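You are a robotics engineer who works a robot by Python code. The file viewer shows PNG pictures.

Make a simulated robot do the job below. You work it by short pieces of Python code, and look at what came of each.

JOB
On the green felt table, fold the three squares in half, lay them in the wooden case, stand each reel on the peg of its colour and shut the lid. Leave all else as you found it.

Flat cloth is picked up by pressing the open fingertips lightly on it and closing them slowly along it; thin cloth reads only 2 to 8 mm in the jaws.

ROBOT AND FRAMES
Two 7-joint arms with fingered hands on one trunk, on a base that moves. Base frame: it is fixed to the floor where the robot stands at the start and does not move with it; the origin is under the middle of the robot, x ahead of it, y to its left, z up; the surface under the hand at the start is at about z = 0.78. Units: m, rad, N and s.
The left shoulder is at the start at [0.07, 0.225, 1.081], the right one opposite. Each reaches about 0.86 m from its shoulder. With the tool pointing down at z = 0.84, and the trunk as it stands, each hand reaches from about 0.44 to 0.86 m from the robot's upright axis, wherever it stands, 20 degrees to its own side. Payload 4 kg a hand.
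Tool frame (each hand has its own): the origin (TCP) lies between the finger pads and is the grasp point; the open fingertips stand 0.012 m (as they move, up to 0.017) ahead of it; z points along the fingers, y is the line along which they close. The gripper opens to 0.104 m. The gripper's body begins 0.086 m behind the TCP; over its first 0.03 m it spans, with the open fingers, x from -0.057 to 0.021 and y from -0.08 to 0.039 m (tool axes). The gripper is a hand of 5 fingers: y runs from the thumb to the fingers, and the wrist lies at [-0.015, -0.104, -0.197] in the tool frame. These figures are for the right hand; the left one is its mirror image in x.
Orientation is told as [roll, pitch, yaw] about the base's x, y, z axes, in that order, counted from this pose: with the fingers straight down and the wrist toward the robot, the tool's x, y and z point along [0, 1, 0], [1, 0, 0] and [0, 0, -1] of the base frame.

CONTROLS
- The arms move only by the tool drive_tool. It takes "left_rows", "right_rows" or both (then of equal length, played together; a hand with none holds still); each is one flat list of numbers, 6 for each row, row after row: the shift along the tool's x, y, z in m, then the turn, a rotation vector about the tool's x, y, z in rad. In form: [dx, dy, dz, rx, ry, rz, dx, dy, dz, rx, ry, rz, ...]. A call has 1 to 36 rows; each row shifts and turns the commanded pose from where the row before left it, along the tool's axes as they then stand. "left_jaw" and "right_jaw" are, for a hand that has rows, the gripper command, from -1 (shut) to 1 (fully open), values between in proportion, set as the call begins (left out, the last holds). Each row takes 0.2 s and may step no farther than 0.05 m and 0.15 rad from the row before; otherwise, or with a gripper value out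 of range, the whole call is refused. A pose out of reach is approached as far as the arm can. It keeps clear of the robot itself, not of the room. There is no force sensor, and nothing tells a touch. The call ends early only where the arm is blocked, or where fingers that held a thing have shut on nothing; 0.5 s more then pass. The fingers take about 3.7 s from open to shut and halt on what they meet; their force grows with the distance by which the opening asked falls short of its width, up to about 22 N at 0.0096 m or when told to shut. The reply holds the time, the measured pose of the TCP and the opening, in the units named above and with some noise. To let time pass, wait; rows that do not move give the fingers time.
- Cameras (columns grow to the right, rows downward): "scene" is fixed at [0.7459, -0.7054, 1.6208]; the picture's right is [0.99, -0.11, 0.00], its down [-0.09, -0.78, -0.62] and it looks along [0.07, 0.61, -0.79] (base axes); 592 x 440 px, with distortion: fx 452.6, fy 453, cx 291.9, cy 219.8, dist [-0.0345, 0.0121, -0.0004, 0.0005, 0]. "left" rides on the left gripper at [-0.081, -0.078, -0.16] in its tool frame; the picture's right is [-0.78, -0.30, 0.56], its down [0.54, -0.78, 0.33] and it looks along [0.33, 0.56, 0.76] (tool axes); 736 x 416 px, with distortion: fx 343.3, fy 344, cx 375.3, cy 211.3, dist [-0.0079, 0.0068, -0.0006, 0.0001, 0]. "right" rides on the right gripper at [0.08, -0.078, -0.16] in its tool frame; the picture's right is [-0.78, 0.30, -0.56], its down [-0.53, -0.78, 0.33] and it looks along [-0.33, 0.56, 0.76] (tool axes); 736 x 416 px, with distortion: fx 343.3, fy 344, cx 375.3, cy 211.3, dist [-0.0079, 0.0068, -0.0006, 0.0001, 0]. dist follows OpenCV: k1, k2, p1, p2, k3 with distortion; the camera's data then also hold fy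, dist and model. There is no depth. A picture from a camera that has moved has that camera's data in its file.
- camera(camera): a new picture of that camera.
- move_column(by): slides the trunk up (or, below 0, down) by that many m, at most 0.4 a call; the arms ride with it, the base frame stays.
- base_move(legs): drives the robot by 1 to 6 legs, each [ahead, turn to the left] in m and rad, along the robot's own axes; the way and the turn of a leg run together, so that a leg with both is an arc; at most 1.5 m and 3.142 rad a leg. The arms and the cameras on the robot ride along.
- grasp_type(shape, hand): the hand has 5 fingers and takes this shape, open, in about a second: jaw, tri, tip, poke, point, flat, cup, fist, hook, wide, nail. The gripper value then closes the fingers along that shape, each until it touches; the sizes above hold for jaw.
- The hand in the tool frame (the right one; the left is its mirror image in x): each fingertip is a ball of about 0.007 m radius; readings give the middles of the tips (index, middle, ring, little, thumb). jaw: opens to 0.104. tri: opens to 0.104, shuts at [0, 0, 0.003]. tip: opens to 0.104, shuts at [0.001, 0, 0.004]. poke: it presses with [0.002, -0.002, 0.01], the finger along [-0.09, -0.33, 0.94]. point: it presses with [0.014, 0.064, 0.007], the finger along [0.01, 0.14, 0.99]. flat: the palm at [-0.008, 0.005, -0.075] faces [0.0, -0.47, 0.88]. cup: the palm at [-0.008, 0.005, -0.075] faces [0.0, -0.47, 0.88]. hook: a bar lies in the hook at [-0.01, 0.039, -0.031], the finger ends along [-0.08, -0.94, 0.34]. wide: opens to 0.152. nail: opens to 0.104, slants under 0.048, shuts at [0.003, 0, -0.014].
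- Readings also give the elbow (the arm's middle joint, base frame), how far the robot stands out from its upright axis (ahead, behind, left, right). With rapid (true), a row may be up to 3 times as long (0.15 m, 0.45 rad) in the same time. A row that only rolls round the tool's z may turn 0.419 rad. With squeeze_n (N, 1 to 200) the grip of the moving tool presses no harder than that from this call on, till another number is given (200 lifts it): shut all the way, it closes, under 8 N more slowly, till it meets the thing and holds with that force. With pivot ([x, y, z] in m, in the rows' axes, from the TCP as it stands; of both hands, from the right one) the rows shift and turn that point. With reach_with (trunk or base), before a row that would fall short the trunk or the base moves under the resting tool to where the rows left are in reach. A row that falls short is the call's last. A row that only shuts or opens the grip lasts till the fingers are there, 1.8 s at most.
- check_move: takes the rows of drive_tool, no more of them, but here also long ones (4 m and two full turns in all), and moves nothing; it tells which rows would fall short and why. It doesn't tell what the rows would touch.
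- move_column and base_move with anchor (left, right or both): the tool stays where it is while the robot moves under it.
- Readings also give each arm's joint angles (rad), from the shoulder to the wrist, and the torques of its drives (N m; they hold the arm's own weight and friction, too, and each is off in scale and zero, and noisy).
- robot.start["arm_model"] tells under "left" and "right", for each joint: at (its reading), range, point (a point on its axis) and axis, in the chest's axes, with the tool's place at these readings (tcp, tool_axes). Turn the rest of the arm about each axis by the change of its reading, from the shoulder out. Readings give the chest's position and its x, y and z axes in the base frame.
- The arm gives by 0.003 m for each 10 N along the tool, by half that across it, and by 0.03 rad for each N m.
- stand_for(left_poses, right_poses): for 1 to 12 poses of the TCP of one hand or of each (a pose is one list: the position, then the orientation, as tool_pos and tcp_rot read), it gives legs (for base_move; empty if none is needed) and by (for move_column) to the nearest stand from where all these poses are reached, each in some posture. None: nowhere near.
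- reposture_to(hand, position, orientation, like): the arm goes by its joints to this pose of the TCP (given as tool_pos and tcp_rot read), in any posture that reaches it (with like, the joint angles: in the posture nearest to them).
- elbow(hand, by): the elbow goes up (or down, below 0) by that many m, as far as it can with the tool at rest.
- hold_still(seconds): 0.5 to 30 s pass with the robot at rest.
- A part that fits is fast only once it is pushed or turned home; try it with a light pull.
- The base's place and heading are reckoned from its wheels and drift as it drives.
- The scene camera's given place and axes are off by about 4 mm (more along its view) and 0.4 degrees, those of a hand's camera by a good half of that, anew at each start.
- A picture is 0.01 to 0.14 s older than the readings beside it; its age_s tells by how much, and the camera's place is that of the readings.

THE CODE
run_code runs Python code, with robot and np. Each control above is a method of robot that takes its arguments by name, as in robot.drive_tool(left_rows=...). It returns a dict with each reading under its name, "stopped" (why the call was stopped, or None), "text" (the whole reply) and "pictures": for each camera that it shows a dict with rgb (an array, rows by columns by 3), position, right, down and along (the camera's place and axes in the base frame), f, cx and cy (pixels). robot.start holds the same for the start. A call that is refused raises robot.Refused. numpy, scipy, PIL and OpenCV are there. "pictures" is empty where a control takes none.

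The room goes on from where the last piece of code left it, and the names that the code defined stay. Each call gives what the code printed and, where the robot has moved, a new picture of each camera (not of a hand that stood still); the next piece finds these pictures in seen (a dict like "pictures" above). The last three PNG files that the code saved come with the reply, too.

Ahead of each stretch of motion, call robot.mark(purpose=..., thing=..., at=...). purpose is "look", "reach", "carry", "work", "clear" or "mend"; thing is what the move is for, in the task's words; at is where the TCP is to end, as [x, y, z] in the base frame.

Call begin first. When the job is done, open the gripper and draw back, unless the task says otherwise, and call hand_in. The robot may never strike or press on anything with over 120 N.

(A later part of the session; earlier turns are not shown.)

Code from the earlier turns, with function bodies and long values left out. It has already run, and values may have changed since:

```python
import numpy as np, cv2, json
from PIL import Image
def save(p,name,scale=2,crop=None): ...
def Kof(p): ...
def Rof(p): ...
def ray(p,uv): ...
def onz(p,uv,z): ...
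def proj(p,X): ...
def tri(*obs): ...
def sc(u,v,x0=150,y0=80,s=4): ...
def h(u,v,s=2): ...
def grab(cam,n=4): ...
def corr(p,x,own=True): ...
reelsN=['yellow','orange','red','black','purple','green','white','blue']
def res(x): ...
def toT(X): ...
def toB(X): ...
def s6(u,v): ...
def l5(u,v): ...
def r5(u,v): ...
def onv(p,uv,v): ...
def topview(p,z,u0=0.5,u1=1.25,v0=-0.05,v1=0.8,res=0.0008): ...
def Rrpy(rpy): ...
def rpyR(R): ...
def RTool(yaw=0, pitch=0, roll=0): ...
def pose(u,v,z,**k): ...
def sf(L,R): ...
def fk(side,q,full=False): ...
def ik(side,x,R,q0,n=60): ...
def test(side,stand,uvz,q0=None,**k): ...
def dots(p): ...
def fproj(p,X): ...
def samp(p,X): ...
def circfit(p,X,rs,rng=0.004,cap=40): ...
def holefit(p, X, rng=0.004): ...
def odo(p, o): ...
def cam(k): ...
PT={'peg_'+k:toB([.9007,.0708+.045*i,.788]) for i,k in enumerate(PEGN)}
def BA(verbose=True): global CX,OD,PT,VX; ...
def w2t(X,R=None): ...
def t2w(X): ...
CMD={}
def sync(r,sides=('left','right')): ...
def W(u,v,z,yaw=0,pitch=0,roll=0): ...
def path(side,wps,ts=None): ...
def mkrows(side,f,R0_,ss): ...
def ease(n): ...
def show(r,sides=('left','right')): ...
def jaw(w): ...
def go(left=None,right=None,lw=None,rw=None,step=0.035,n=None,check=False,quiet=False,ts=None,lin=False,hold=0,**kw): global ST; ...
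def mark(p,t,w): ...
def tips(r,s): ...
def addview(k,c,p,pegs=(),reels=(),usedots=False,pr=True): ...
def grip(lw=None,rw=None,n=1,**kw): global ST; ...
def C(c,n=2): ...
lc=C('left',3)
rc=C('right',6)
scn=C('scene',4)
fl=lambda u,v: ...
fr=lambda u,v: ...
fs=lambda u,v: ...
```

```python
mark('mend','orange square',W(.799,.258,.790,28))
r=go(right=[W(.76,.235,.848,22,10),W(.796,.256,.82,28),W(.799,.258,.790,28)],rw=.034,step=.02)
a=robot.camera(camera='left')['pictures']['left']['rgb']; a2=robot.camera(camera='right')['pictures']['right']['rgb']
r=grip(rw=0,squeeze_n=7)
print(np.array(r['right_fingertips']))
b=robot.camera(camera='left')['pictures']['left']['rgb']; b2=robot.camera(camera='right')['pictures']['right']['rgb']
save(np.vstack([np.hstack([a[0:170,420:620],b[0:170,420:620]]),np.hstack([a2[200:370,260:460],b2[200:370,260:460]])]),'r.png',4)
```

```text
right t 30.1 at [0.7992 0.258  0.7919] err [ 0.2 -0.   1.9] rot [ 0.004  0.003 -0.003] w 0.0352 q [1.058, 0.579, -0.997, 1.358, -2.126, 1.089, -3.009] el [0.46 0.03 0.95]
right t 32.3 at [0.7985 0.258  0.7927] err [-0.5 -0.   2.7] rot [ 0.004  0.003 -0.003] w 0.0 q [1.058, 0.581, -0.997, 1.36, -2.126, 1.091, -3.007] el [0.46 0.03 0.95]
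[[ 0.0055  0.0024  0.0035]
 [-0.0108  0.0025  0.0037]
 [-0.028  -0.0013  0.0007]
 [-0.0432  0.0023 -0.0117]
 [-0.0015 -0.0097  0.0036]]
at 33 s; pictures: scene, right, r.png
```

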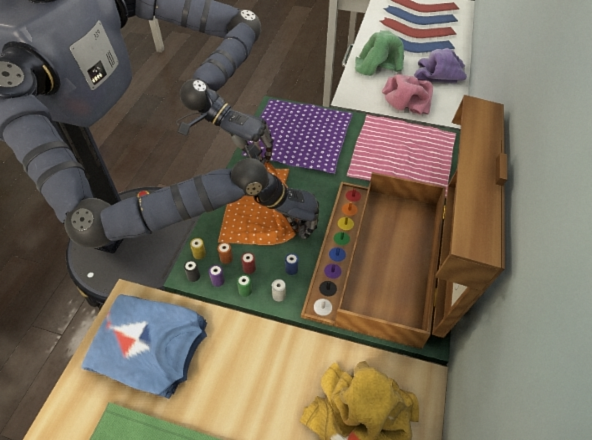

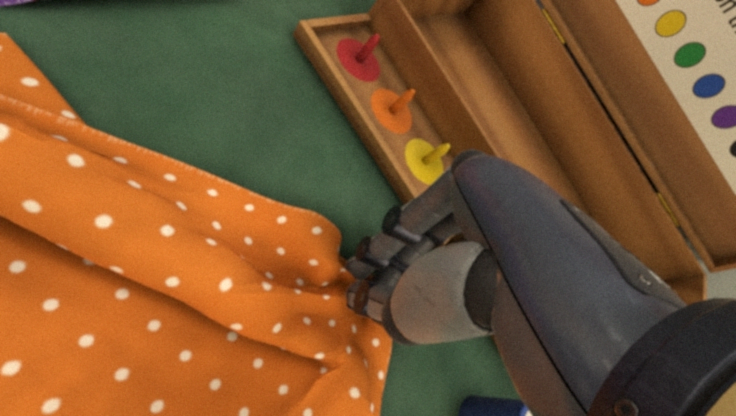

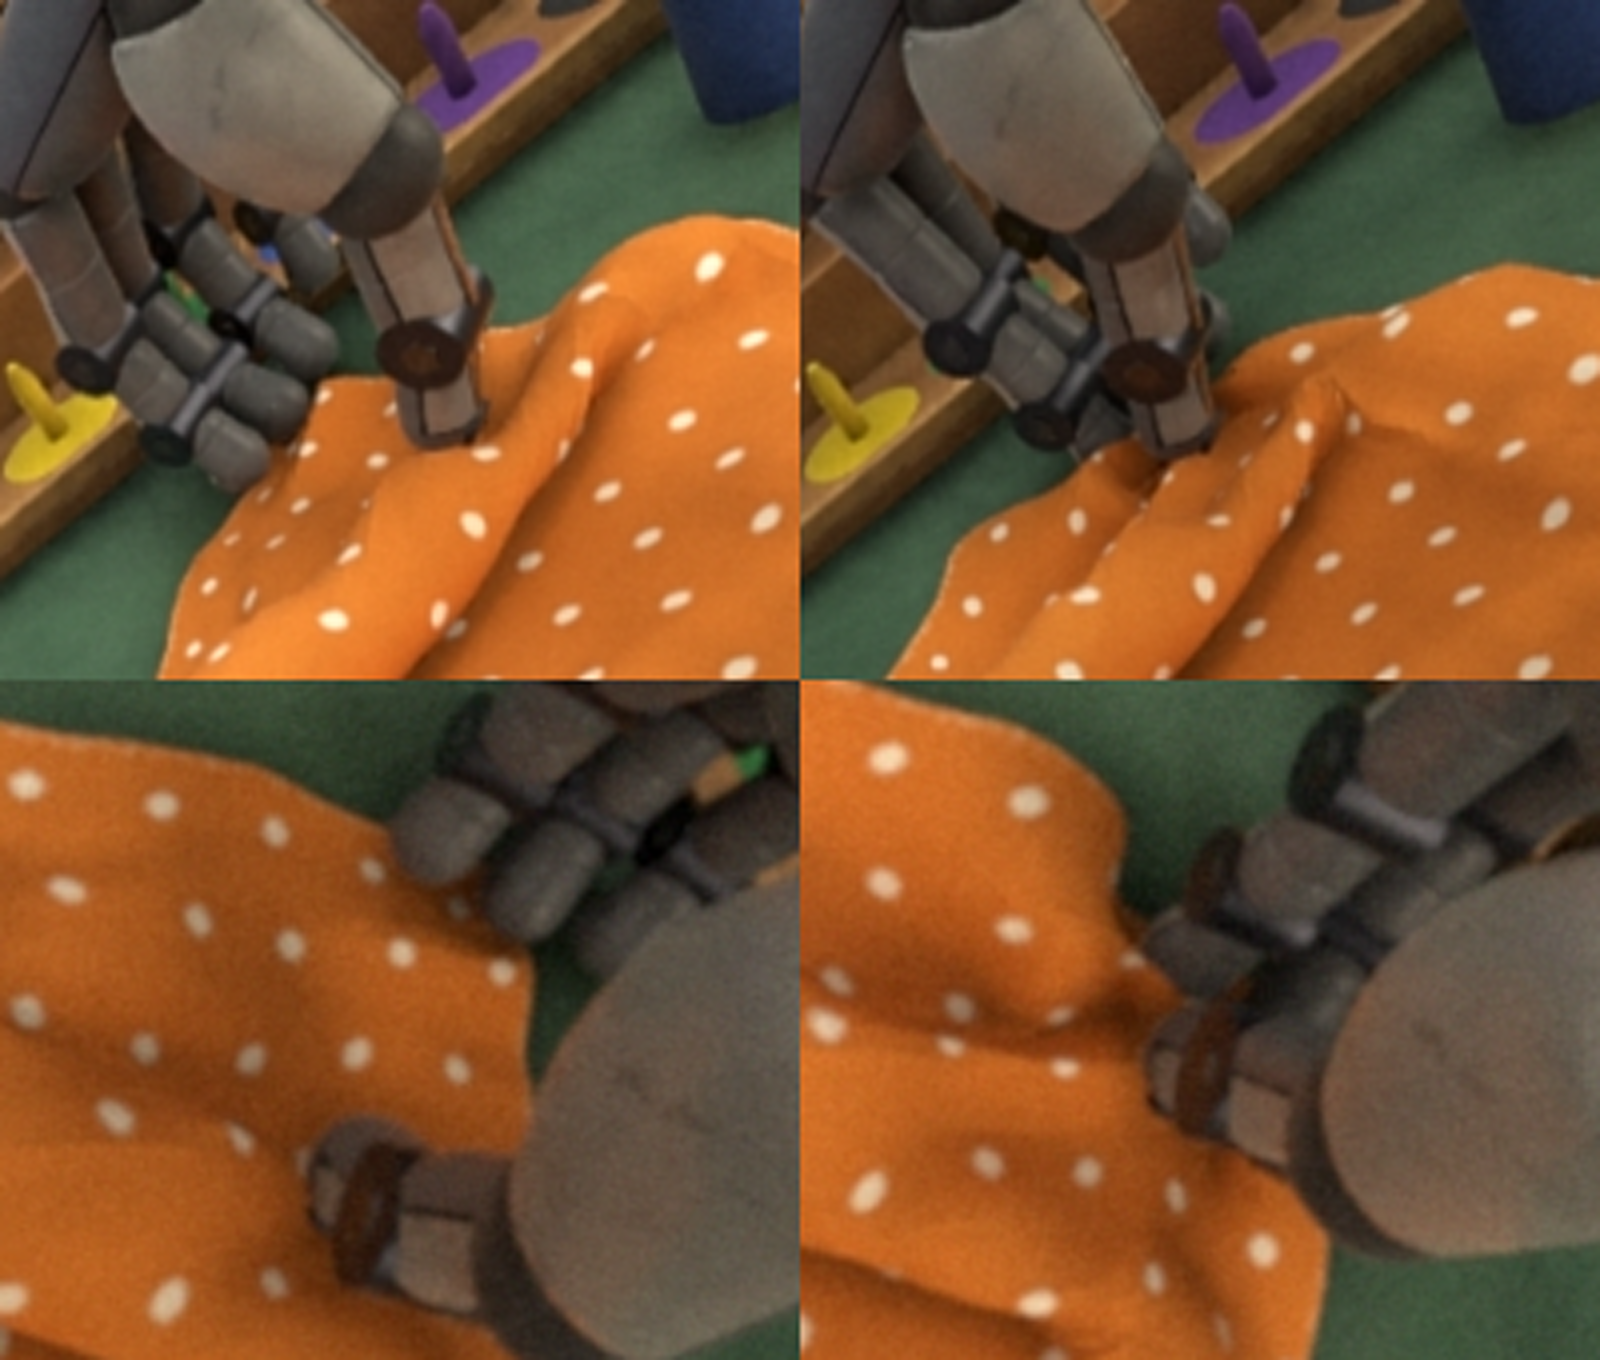

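```python
mark('work','orange square',W(.765,.235,.845,18,8))
r=go(right=[W(.793,.256,.812,26),W(.765,.235,.845,18,8)],step=.015)
print(np.array(r['right_fingertips']))
save(robot.camera(camera='left')['pictures']['left'],'l.png',3,(300,0,736,330))
save(robot.camera(camera='scene')['pictures']['scene'],'s.png',7,(200,140,340,270))
```

```text
right t 34.1 at [0.7643 0.2346 0.8453] err [-0.7 -0.4  0.3] rot [0.004 0.001 0.001] w 0.0 q [1.0, 0.768, -0.939, 1.716, -2.292, 1.114, -2.658] el [ 0.42 -0.02  0.96]
[[ 0.0072  0.004   0.0041]
 [-0.0108  0.0025  0.0037]
 [-0.028  -0.0013  0.0007]
 [-0.0432  0.0023 -0.0117]
 [-0.0004 -0.0077  0.0028]]
at 34 s; pictures: scene, right, l.png, s.png
```

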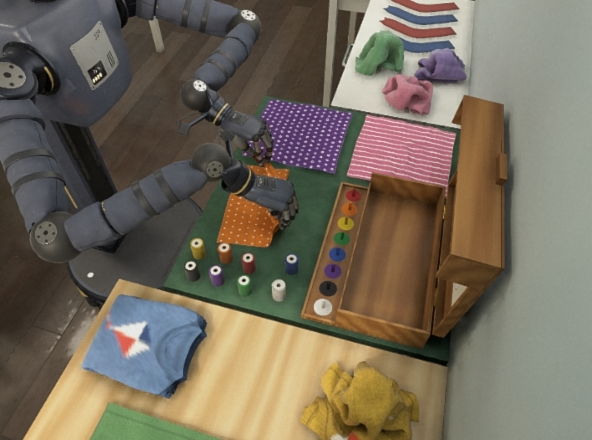

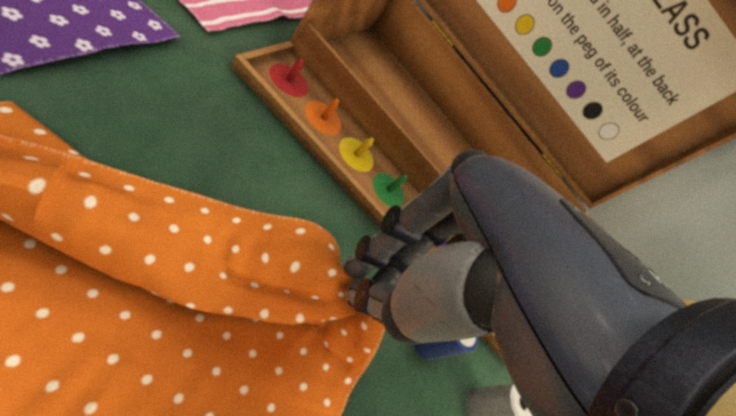

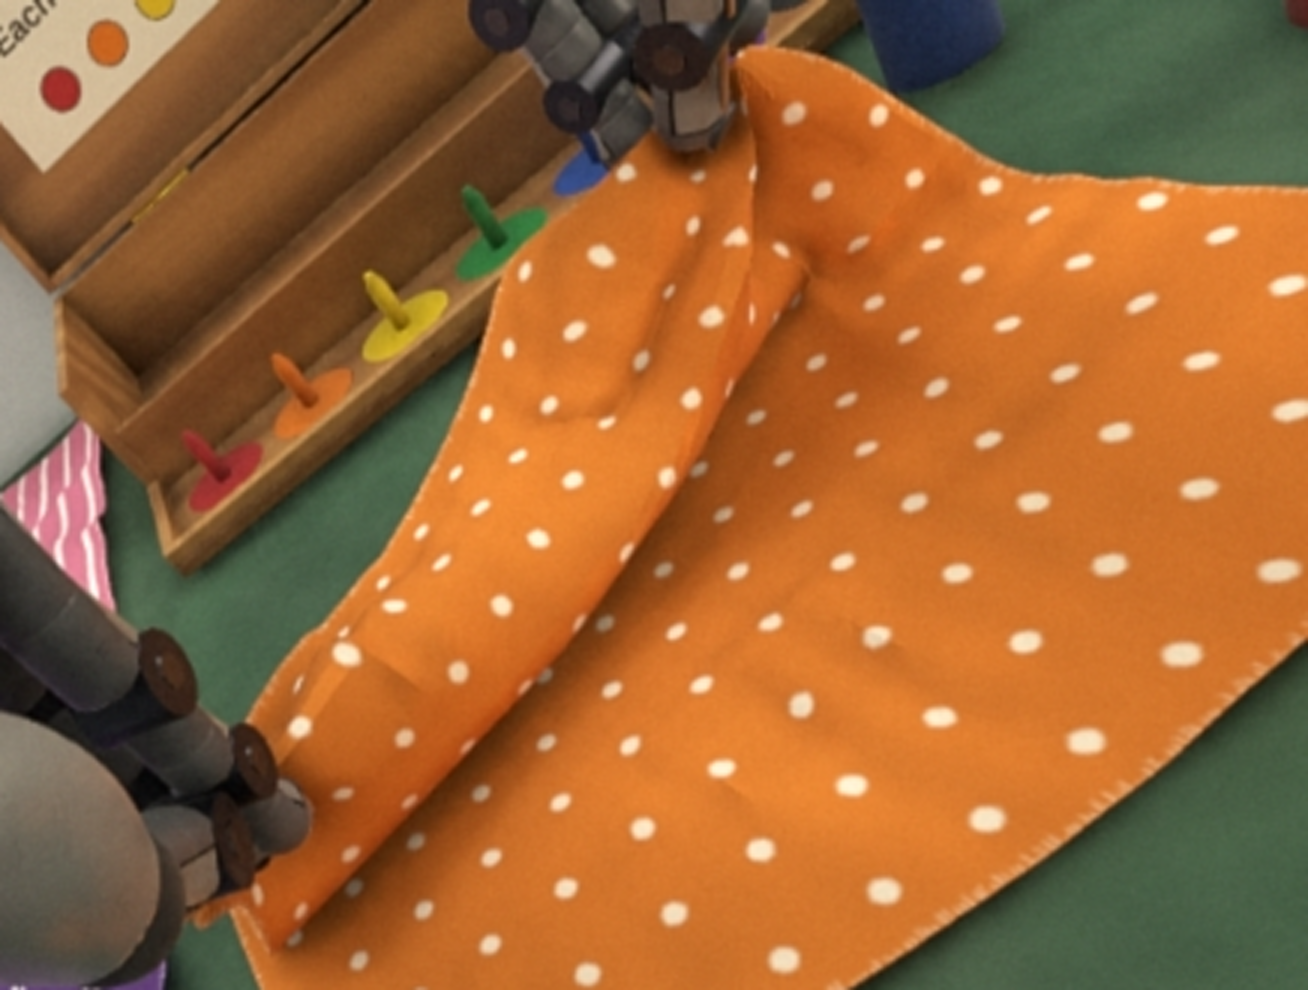

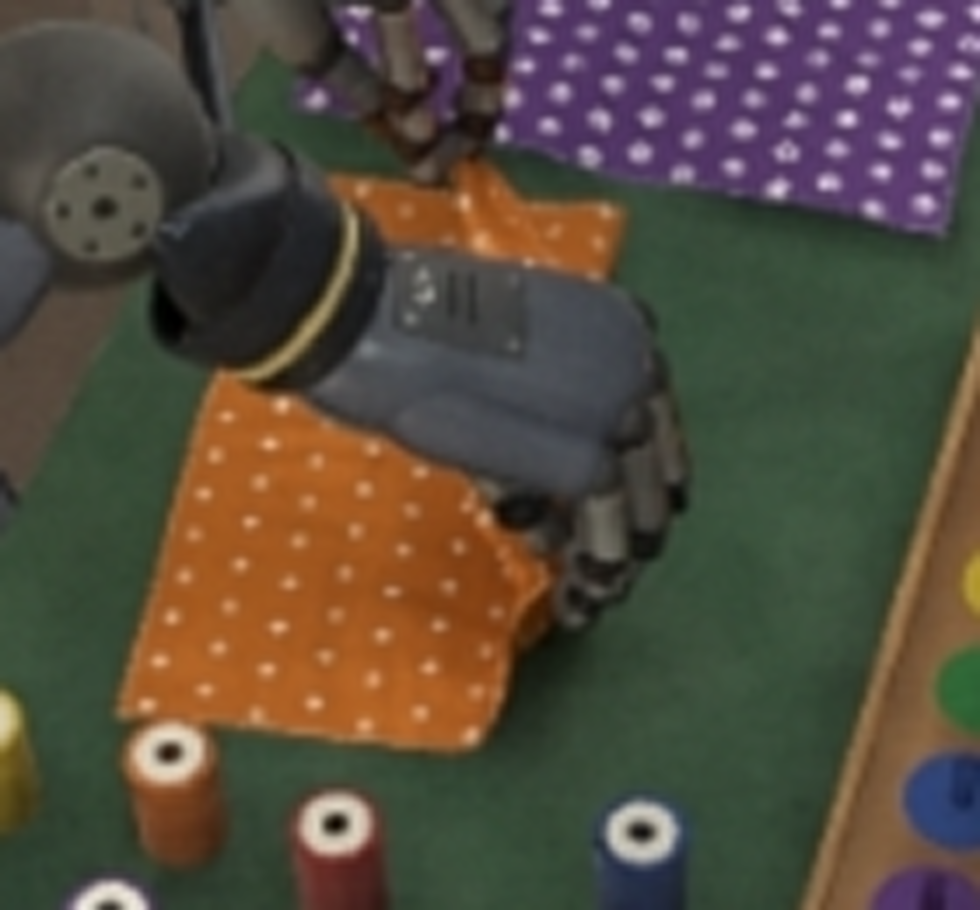

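```python
def handpts(side,w=0.0):
    h_=w/2; P=[]
    for x,z,r in((.006,.004,.008),(-.011,.004,.008),(-.027,0,.008),(-.043,-.012,.008)):
        a=np.array([x,h_+.008,z]); b=np.array([x-.002,h_*.7+.028,z-.022]); c=np.array([x-.002,.028,-.075])
        for t in np.linspace(0,1,5): P.append(np.r_[a+(b-a)*t,r+.002*t]); P.append(np.r_[b+(c-b)*t,.011])
    a=np.array([0,-h_-.008,.003]); b=np.array([0,-h_*.7-.022,-.025]); c=np.array([0,-.045,-.085])
    for t in np.linspace(0,1,5): P.append(np.r_[a+(b-a)*t,.008+.003*t]); P.append(np.r_[b+(c-b)*t,.011+.009*t])
    for x in(-.04,-.018,.003):
        for t in np.linspace(0,1,6): P.append([x*(1-.3*t),.022-.10*t,-.085-.075*t,.018+.012*t])
    P+= [[-.015,-.104,-.197,.05],[.08,-.078,-.16,.028]]
    P=np.array(P)
    if side=='left': P[:,0]*=-1
    return P
def hw(side,wp,w=0):
    P=handpts(side,w); return np.array([toT(t2w(x)) for x in wp[0]+P[:,:3]@wp[1].T]),P[:,3]
def reelgap(side,wp,w=0,skip=()):
    X,rad=hw(side,wp,w); out={}
    for k in reelsN:
        if k in skip: continue
        c=toT(RP[k]); dr=np.linalg.norm(X[:,:2]-c[:2],axis=1)-.0145; dz=X[:,2]-c[2]
        d=np.where((dr>0)&(dz>0),np.hypot(dr,dz),np.maximum(dr,dz))-rad; out[k]=d.min()
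    k=min(out,key=out.get); return k,round(out[k],4)
RP={k:PT['reel_'+k].copy() for k in reelsN}
def handgap(a,b,w=0):
    X,r1=hw('left',a,w); Y,r2=hw('right',b,w); return round((np.linalg.norm(X[:,None]-Y[None],axis=2)-r1[:,None]-r2[None]).min(),3)
L=[W(.70,.404,.862,-10,20),W(.712,.406,.872,-10,18),W(.665,.402,.85,-10,22)]; R=[W(.755,.215,.865,15,12,-3),W(.735,.202,.872,15,16,-5),W(.688,.197,.85,15,20,-8)]
for a,b in zip(L+[W(.628,.398,.81,-10,24)],R+[W(.651,.194,.812,15,20,-10)]): print(reelgap('right',b,.03),handgap(a,b))
r=go(L[:2],R[:2],step=.018)
save(robot.camera(camera='left')['pictures']['left'],'l.png',3,(300,0,736,416))
a=topview(C('scene'),.783,.55,.9,.1,.5,.0006); Image.fromarray(a).save('top.png')
```

```text
('blue', np.float64(0.0568)) 0.046
('red', np.float64(0.0646)) 0.033
('orange', np.float64(0.0398)) 0.03
('orange', np.float64(0.0126)) 0.026
left t 36.2 at [0.7116 0.4059 0.8723] err [-0.4 -0.1  0.3] rot [ 0.002 -0.004 -0.002] w 0.0 q [1.344, 0.38, -1.485, 1.876, 0.435, -1.4, 1.368] el [0.52 0.75 1.01]
right t 36.2 at [0.7357 0.2009 0.872 ] err [ 0.7 -1.1  0. ] rot [0.002 0.003 0.004] w 0.0 q [0.925, 0.929, -0.901, 1.955, -2.468, 1.093, -2.499] el [ 0.38 -0.06  0.96]
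at 36 s; pictures: scene, right, left, l.png, top.png
```

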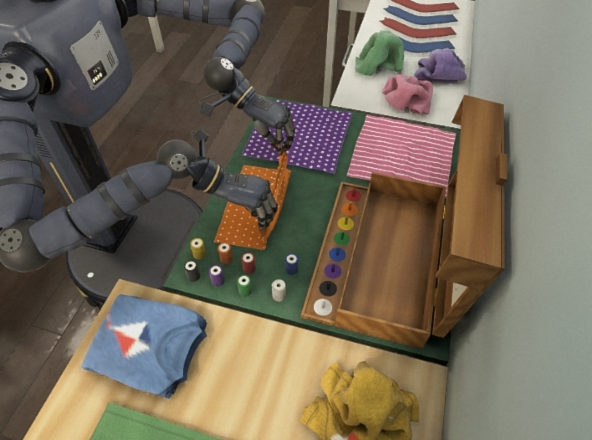

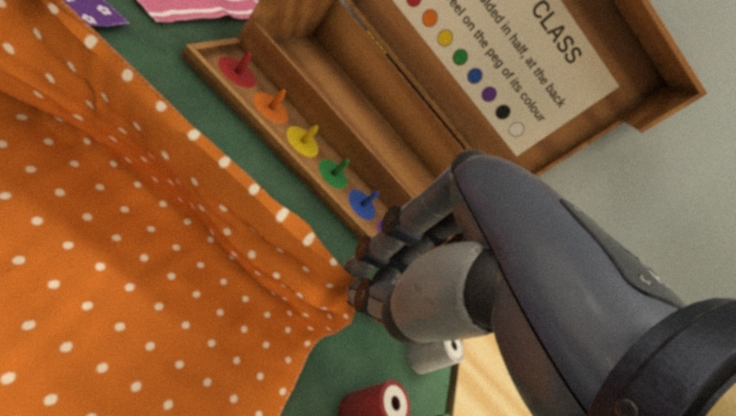

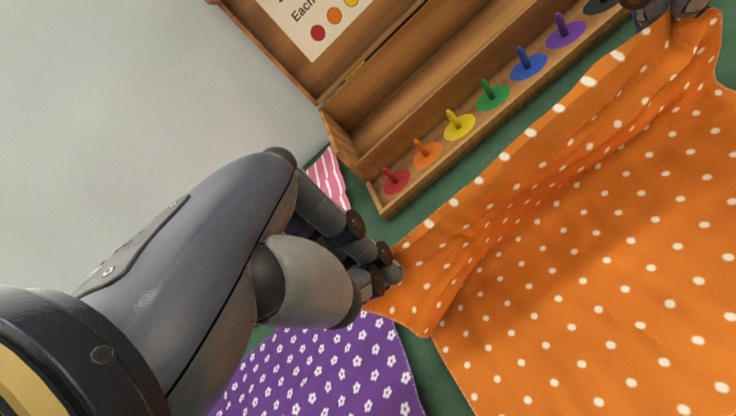

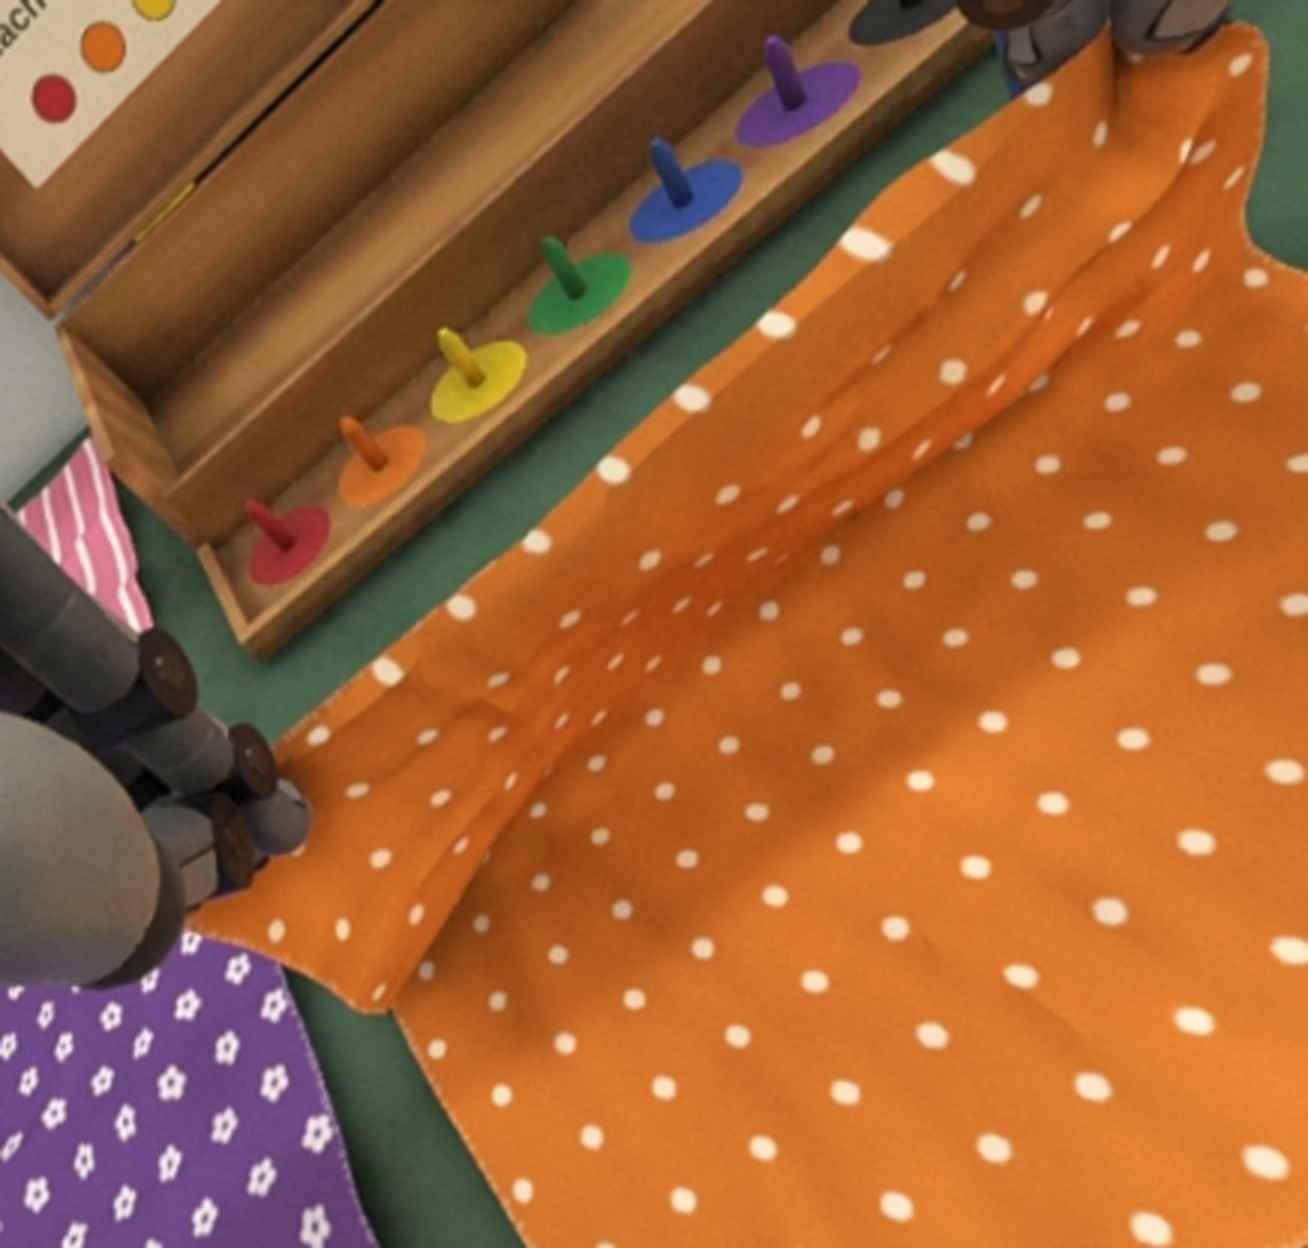

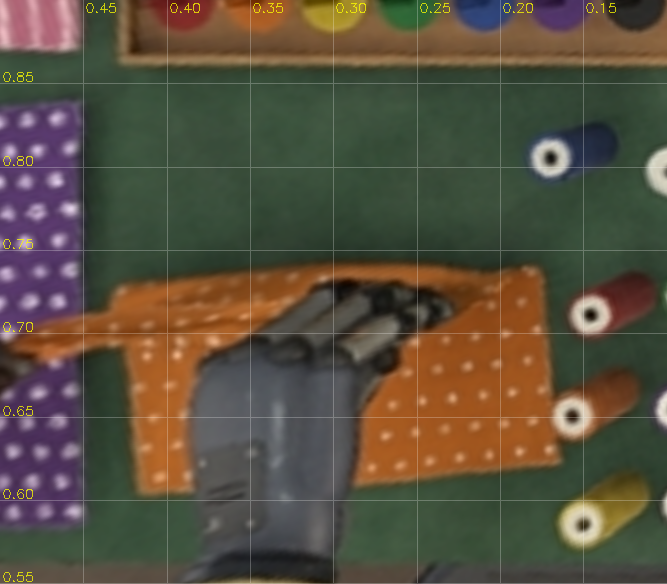

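```python
L=[W(.66,.402,.853,-10,22),W(.618,.398,.806,-10,24)]; R=[W(.678,.196,.853,15,20,-8),W(.634,.192,.811,14,20,-10)]
print(reelgap('right',R[-1],.03),handgap(L[-1],R[-1]))
r=go(L,R,check=True)
if 'every row' in r['text']:
    r=go(L,R,step=.018)
    a=topview(C('scene'),.785,.55,.9,.1,.5,.0006); b=topview(C('left'),.785,.55,.9,.1,.5,.0006)
    Image.fromarray(np.hstack([a,b])).save('top.png')
```

```text
('orange', np.float64(0.0096)) 0.024
5 rows: right hand would fall short: row 5 (row 5: joint 5 at its end (1 is at the shoulder); short by 0.007 m and 0.0 rad; another posture of the arm reaches the last pose; with reach_with the robot looks for a place from which the rows are in reach)
left fingertips at the last pose, as now bent (base frame): [[0.721, 0.117, 0.803], [0.735, 0.13, 0.802], [0.74, 0.144, 0.805], [0.746, 0.159, 0.818], [0.727, 0.124, 0.805]]
right fingertips at the last pose, as now bent (base frame): [[0.667, -0.07, 0.808], [0.661, -0.087, 0.81], [0.654, -0.102, 0.815], [0.65, -0.115, 0.83], [0.654, -0.075, 0.806]]
at 36 s; pictures: scene
```

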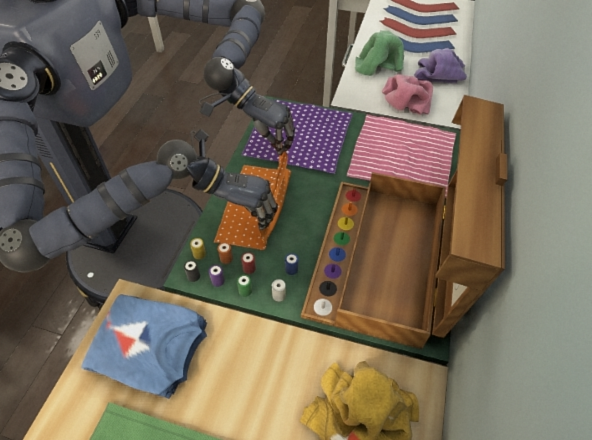

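```python
def ok(L=None,R=None,**k):
    import io,contextlib
    with contextlib.redirect_stdout(io.StringIO()): r=go(L,R,check=True,**k)
    return 'every row' in r['text'],r['text'].split('\n')[0]
for yw,pt,rl in((18,15,-10),(20,12,-10),(18,10,-10),(22,18,-10)):
    R=[W(.678,.196,.853,16,16,-8),W(.634,.193,.811,yw,pt,rl)]
    o=ok(L,R,step=.018); print(yw,pt,rl,o,reelgap('right',R[-1],.03),handgap(L[-1],R[-1]))
    if o[0]: break
if o[0]:
    r=go(L,R,step=.018)
    a=topview(C('scene'),.785,.55,.9,.1,.5,.0006); b=topview(C('left'),.785,.55,.9,.1,.5,.0006)
    Image.fromarray(np.hstack([a,b])).save('top.png')
```

```text
18 15 -10 (True, 'every row is in reach') ('orange', np.float64(0.0104)) 0.031
left t 38.2 at [0.6171 0.3978 0.8055] err [-0.9 -0.2 -0.5] rot [ 0.004 -0.     0.002] w 0.0 q [1.164, 0.36, -1.669, 2.114, 0.058, -1.606, 1.592] el [0.5  0.74 0.95]
right t 38.2 at [0.634  0.1923 0.8118] err [-0.  -0.7  0.8] rot [ 0.003 -0.003 -0.006] w 0.0 q [0.668, 1.133, -0.946, 2.276, -2.745, 1.066, -2.292] el [ 0.31 -0.09  0.97]
at 38 s; pictures: scene, right, left, top.png
```

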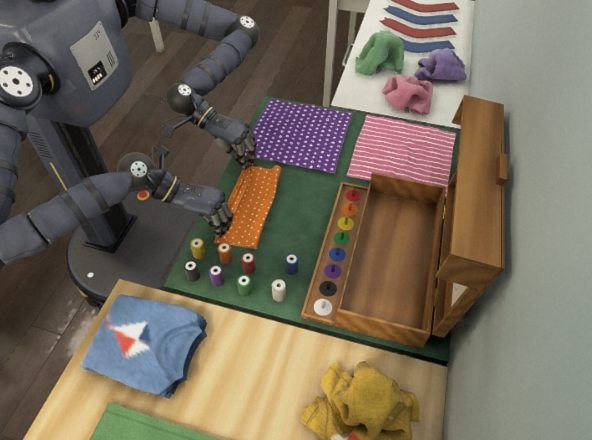

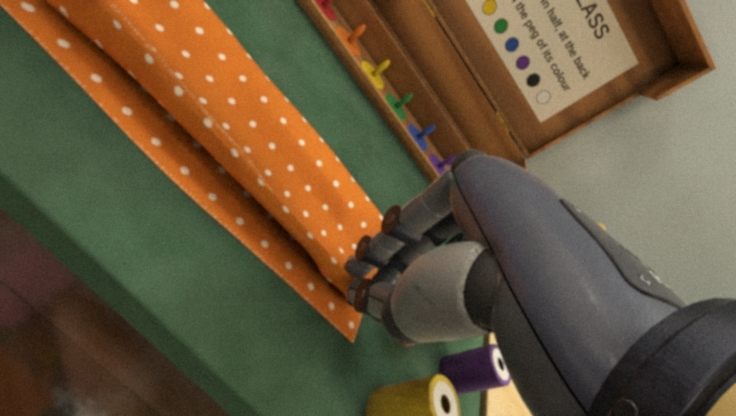

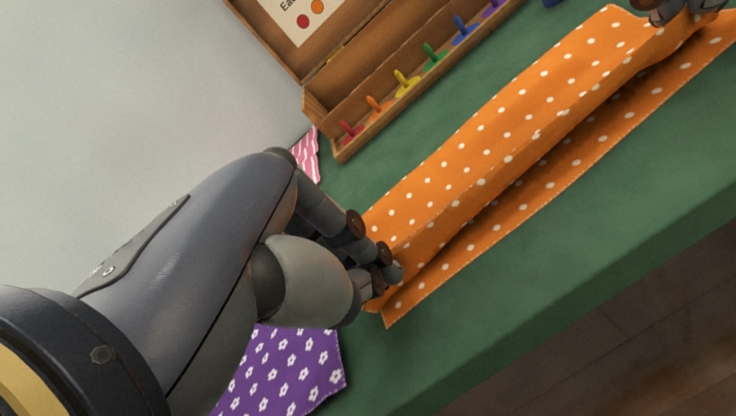

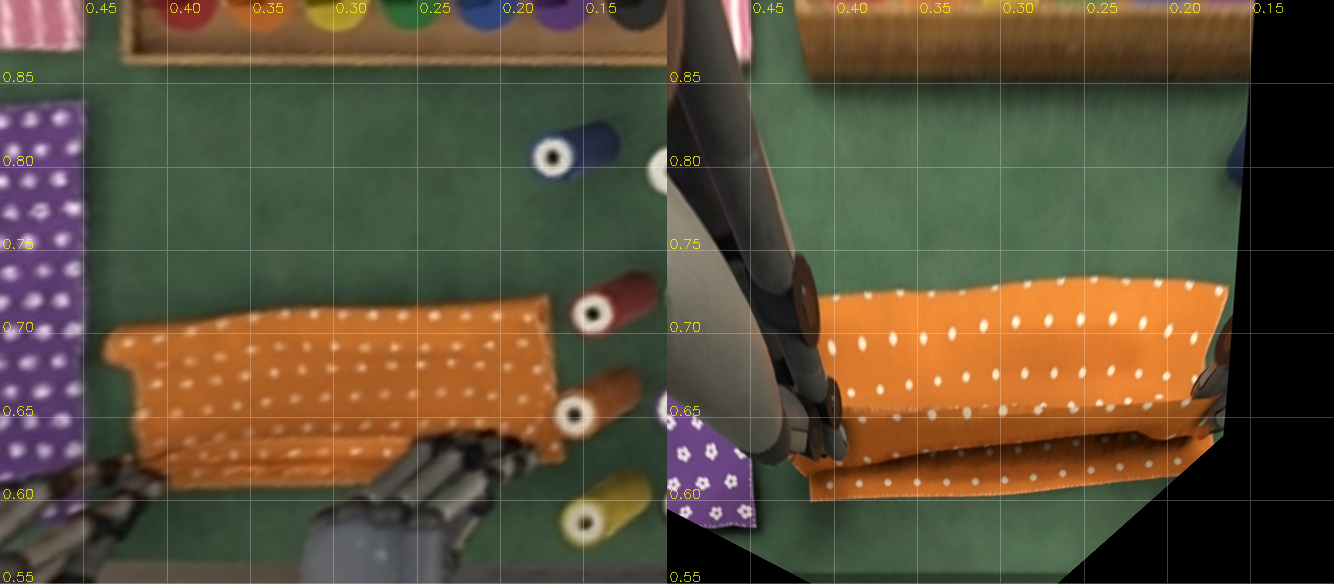

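```python
mark('clear','orange square',CMD['right'])
r=grip(.028,.028)
a=topview(C('scene'),.785,.55,.9,.1,.5,.0006); b=topview(C('left'),.785,.55,.9,.1,.5,.0006)
Image.fromarray(np.hstack([a,b])).save('top.png')
save(robot.camera(camera='left')['pictures']['left'],'l.png',3,(300,0,736,380))
```

```text
left t 39.4 at [0.6173 0.3983 0.8057] err [-0.7  0.3 -0.3] rot [ 0.004 -0.     0.002] w 0.0283 q [1.166, 0.361, -1.669, 2.114, 0.059, -1.606, 1.592] el [0.5  0.74 0.95]
right t 39.4 at [0.6342 0.1919 0.8115] err [ 0.2 -1.1  0.5] rot [ 0.003 -0.002 -0.004] w 0.0265 q [0.668, 1.131, -0.946, 2.274, -2.744, 1.066, -2.293] el [ 0.31 -0.09  0.97]
at 39 s; pictures: scene, right, left, top.png, l.png
```

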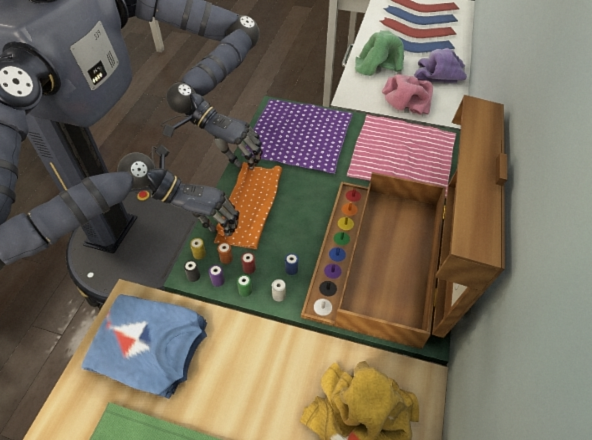

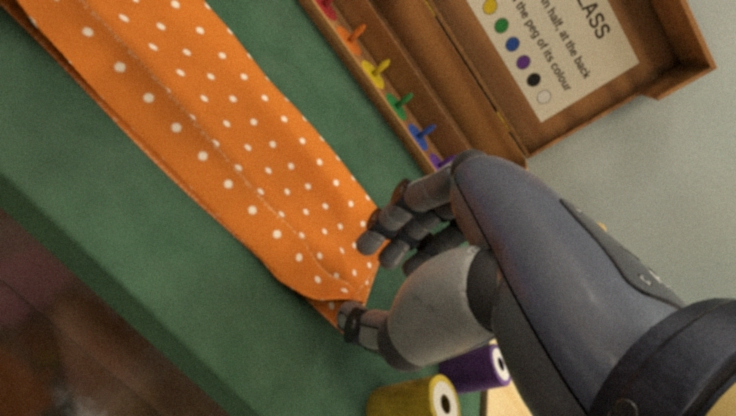

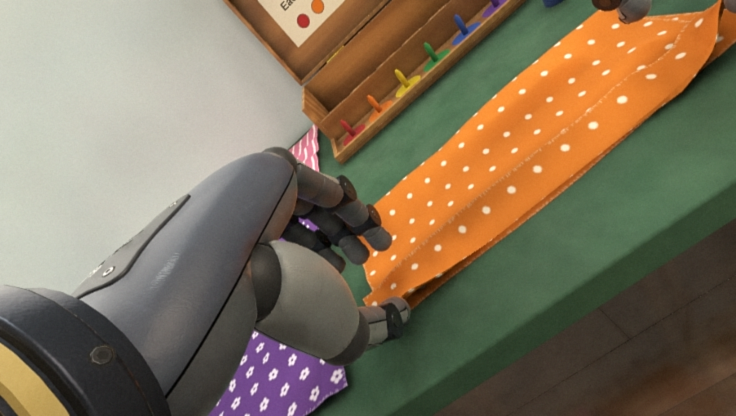

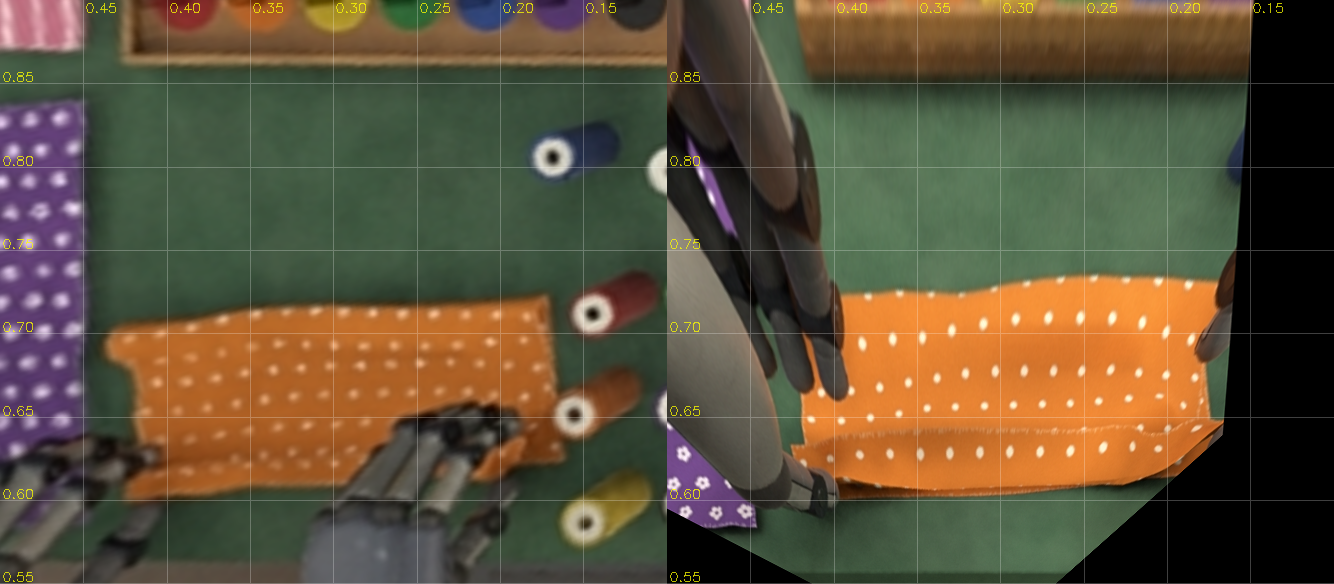

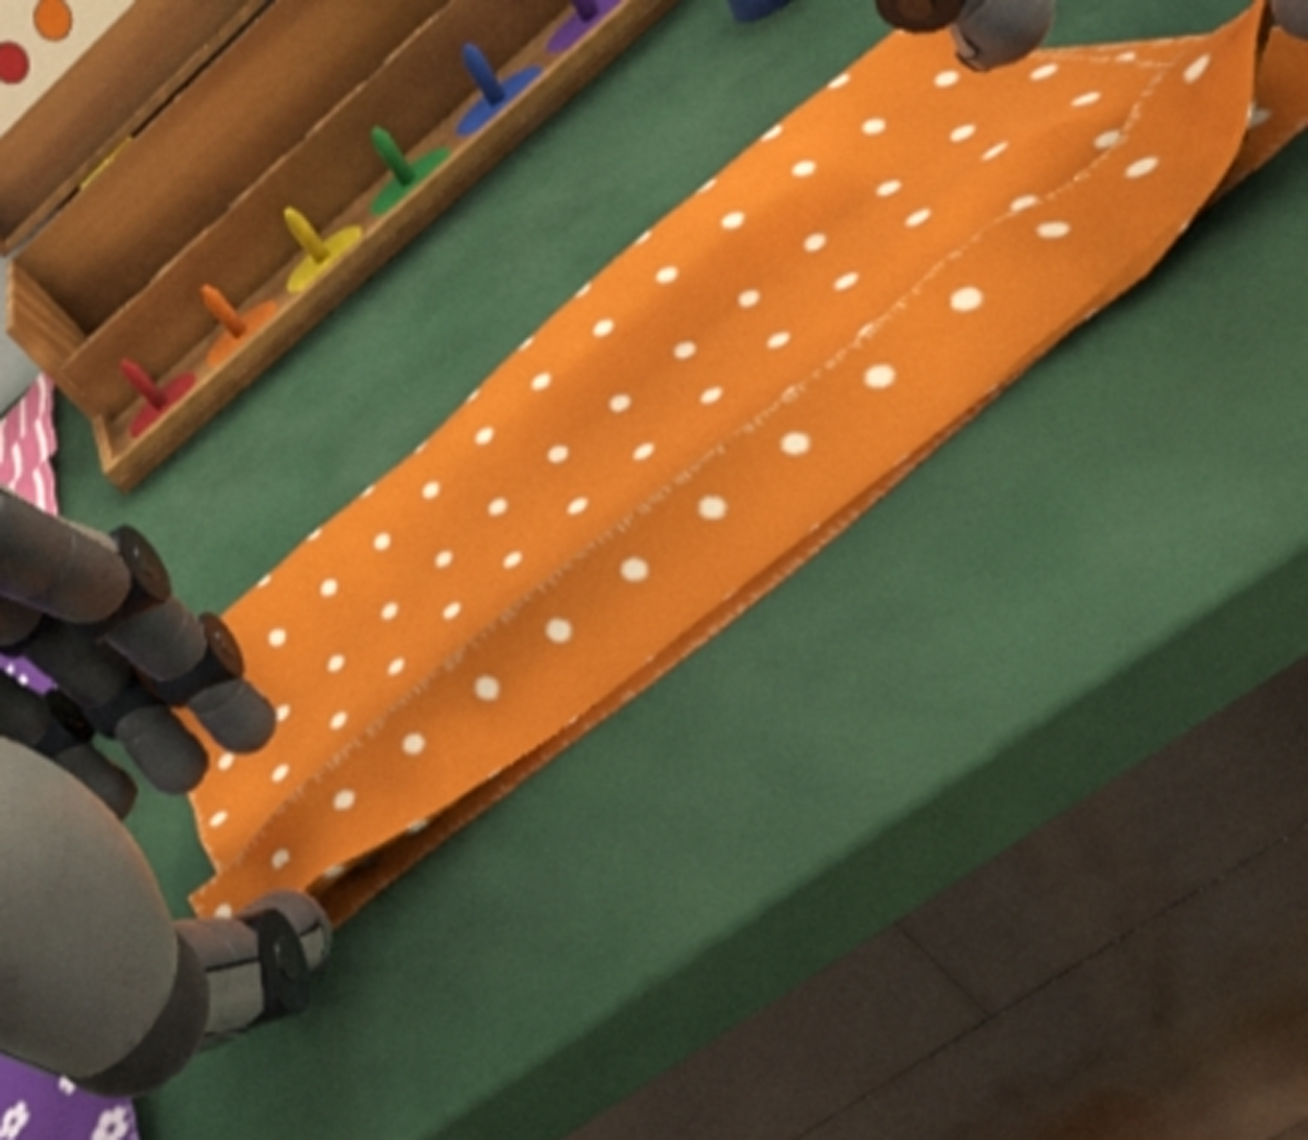

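```python
L=[W(.622,.41,.845,-10,18),W(.74,.60,.865,-14,5),W(.805,.684,.812,-15)]; R=[W(.64,.205,.85,17,12,-7),W(.745,.39,.865,16,3,-2),W(.812,.478,.812,15)]
o=ok(L,R); print(o)
print(ok(L+[W(.805,.684,.79,-15),W(.72,.68,.88,-12,15),W(.60,.676,.805,-10,22)],R+[W(.812,.478,.79,15),W(.72,.474,.88,15,15),W(.60,.47,.805,15,22)]))
if o[0]:
    mark('reach','purple square',W(.812,.478,.79,15))
    r=go(L,R,lw=.034,rw=.034)
    a=topview(C('scene'),.783,.55,.9,.4,.76,.0006); b=topview(C('left'),.783,.55,.9,.4,.76,.0006); c=topview(C('right'),.783,.55,.9,.4,.76,.0006)
    Image.fromarray(np.hstack([a,b,c])).save('top.png')
    for s in('left','right'): print(tips(r,s))
```

```text
(True, 'every row is in reach')
(True, 'every row is in reach')
left t 42.4 at [0.8047 0.6842 0.812 ] err [-0.3  0.2  0. ] rot [-0.002  0.001  0.003] w 0.0345 q [1.332, 0.826, -1.419, 1.414, 1.166, -0.916, 0.424] el [0.44 0.88 1.03]
right t 42.4 at [0.8122 0.4769 0.8123] err [ 0.2 -1.1  0.3] rot [0.001 0.004 0.004] w 0.0329 q [1.272, 0.072, -1.276, 1.079, -2.379, 1.162, -2.402] el [0.52 0.19 0.99]
[[0.8261 0.6721 0.8071]
 [0.8312 0.6886 0.808 ]
 [0.8364 0.7046 0.8123]
 [0.8402 0.7187 0.8244]
 [0.7808 0.6908 0.8091]]
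[[0.8337 0.4892 0.8084]
 [0.8384 0.4723 0.808 ]
 [0.8437 0.4566 0.8123]
 [0.8494 0.443  0.8245]
 [0.7892 0.47   0.8094]]
at 42 s; pictures: scene, right, left, top.png
```

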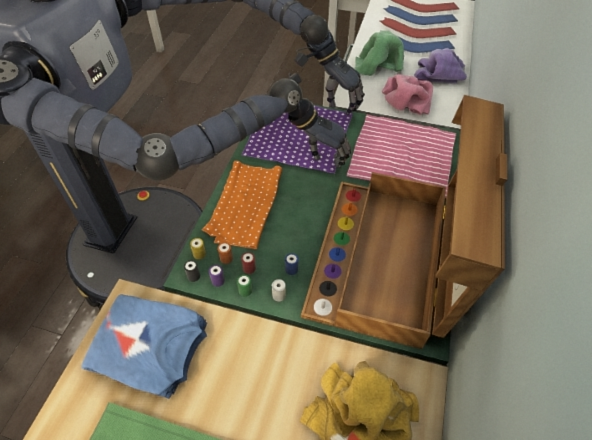

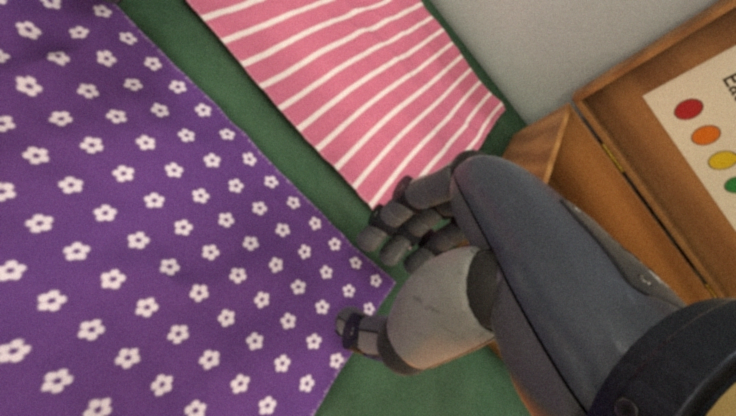

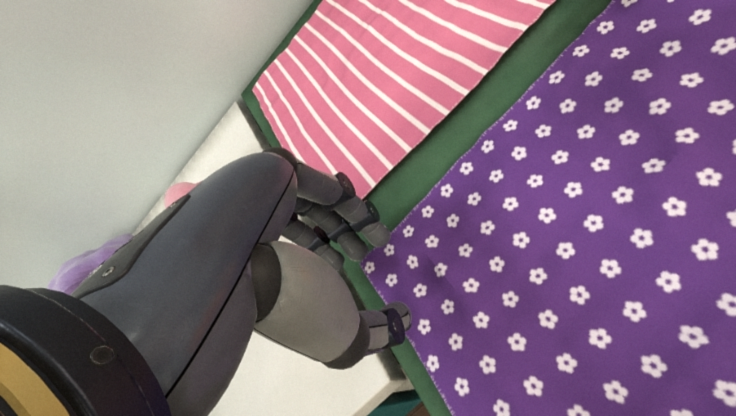

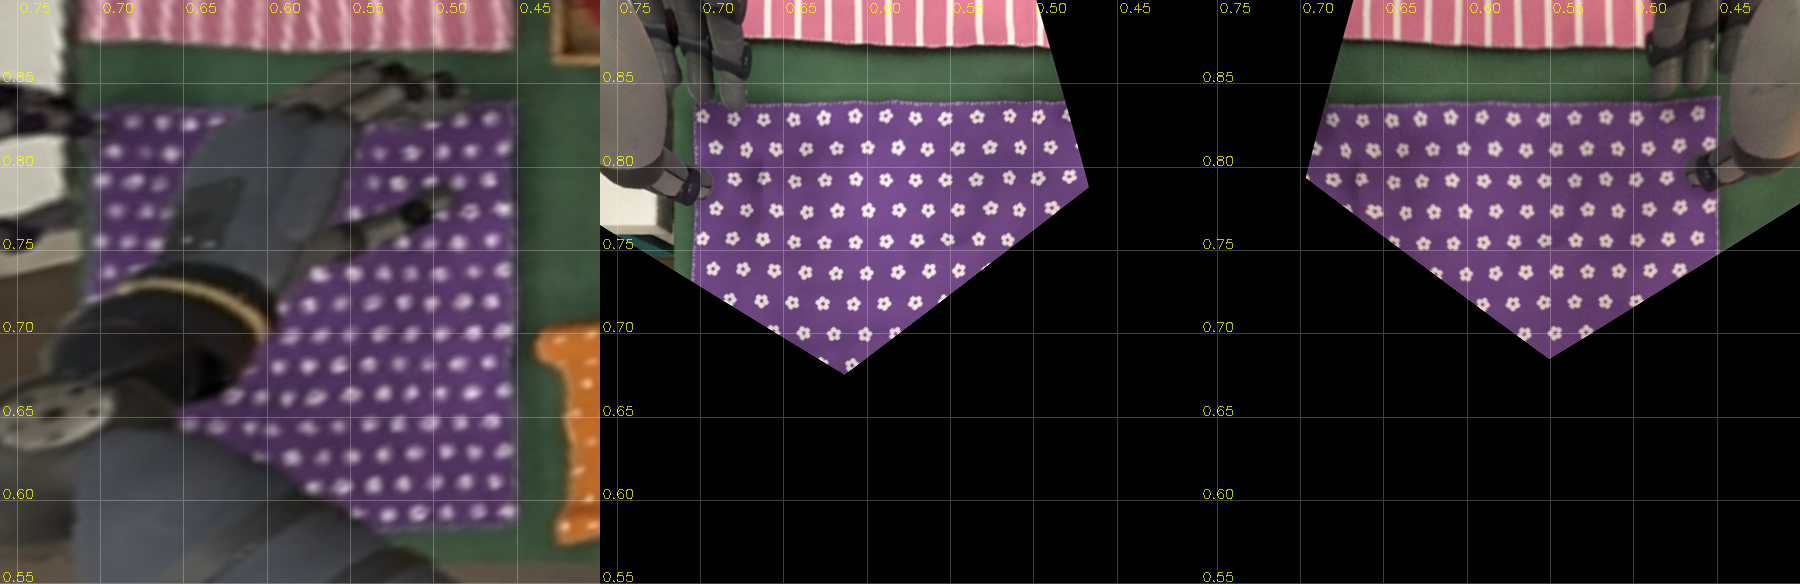

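```python
r=go([W(.806,.680,.7898,-15)],[W(.808,.474,.7898,15)],n=3)
r=grip(0,0,squeeze_n=7)
for s in('left','right'): print(np.array(r[s+'_fingertips']))
def pinchpic():
    a=robot.camera(camera='left')['pictures']['left']['rgb']; b=robot.camera(camera='right')['pictures']['right']['rgb']
    save(np.hstack([a[180:380,300:520],b[180:380,230:450]]),'p.png',3.5)
pinchpic()
```

```text
left t 43.4 at [0.8056 0.6806 0.7923] err [-0.4  0.6  2.5] rot [-0.002 -0.002  0.005] w 0.0347 q [1.295, 0.806, -1.424, 1.393, 1.134, -0.88, 0.438] el [0.45 0.87 1.02]
right t 43.4 at [0.8078 0.4735 0.7923] err [-0.2 -0.5  2.5] rot [ 0.002 -0.002  0.002] w 0.0331 q [1.239, 0.089, -1.295, 1.096, -2.402, 1.131, -2.381] el [0.52 0.19 0.98]
left t 48.5 at [0.805  0.6794 0.7927] err [-1.  -0.6  2.9] rot [-0.003 -0.     0.004] w 0.0 q [1.297, 0.806, -1.422, 1.395, 1.136, -0.883, 0.436] el [0.45 0.87 1.02]
right t 48.5 at [0.808  0.4725 0.7923] err [-0.  -1.5  2.5] rot [0.    0.    0.002] w 0.0 q [1.241, 0.089, -1.297, 1.096, -2.402, 1.131, -2.381] el [0.52 0.19 0.98]
[[-0.007   0.0033  0.0047]
 [ 0.0112 -0.0005  0.0036]
 [ 0.0274  0.0002  0.    ]
 [ 0.0433  0.0017 -0.0118]
 [ 0.0002 -0.0034  0.0043]]
[[ 0.006   0.0088  0.0031]
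 [-0.0106 -0.0001  0.0037]
 [-0.0272  0.0002 -0.0002]
 [-0.0427  0.0009 -0.0124]
 [ 0.0009 -0.0011  0.0019]]
at 49 s; pictures: scene, right, left, p.png
```

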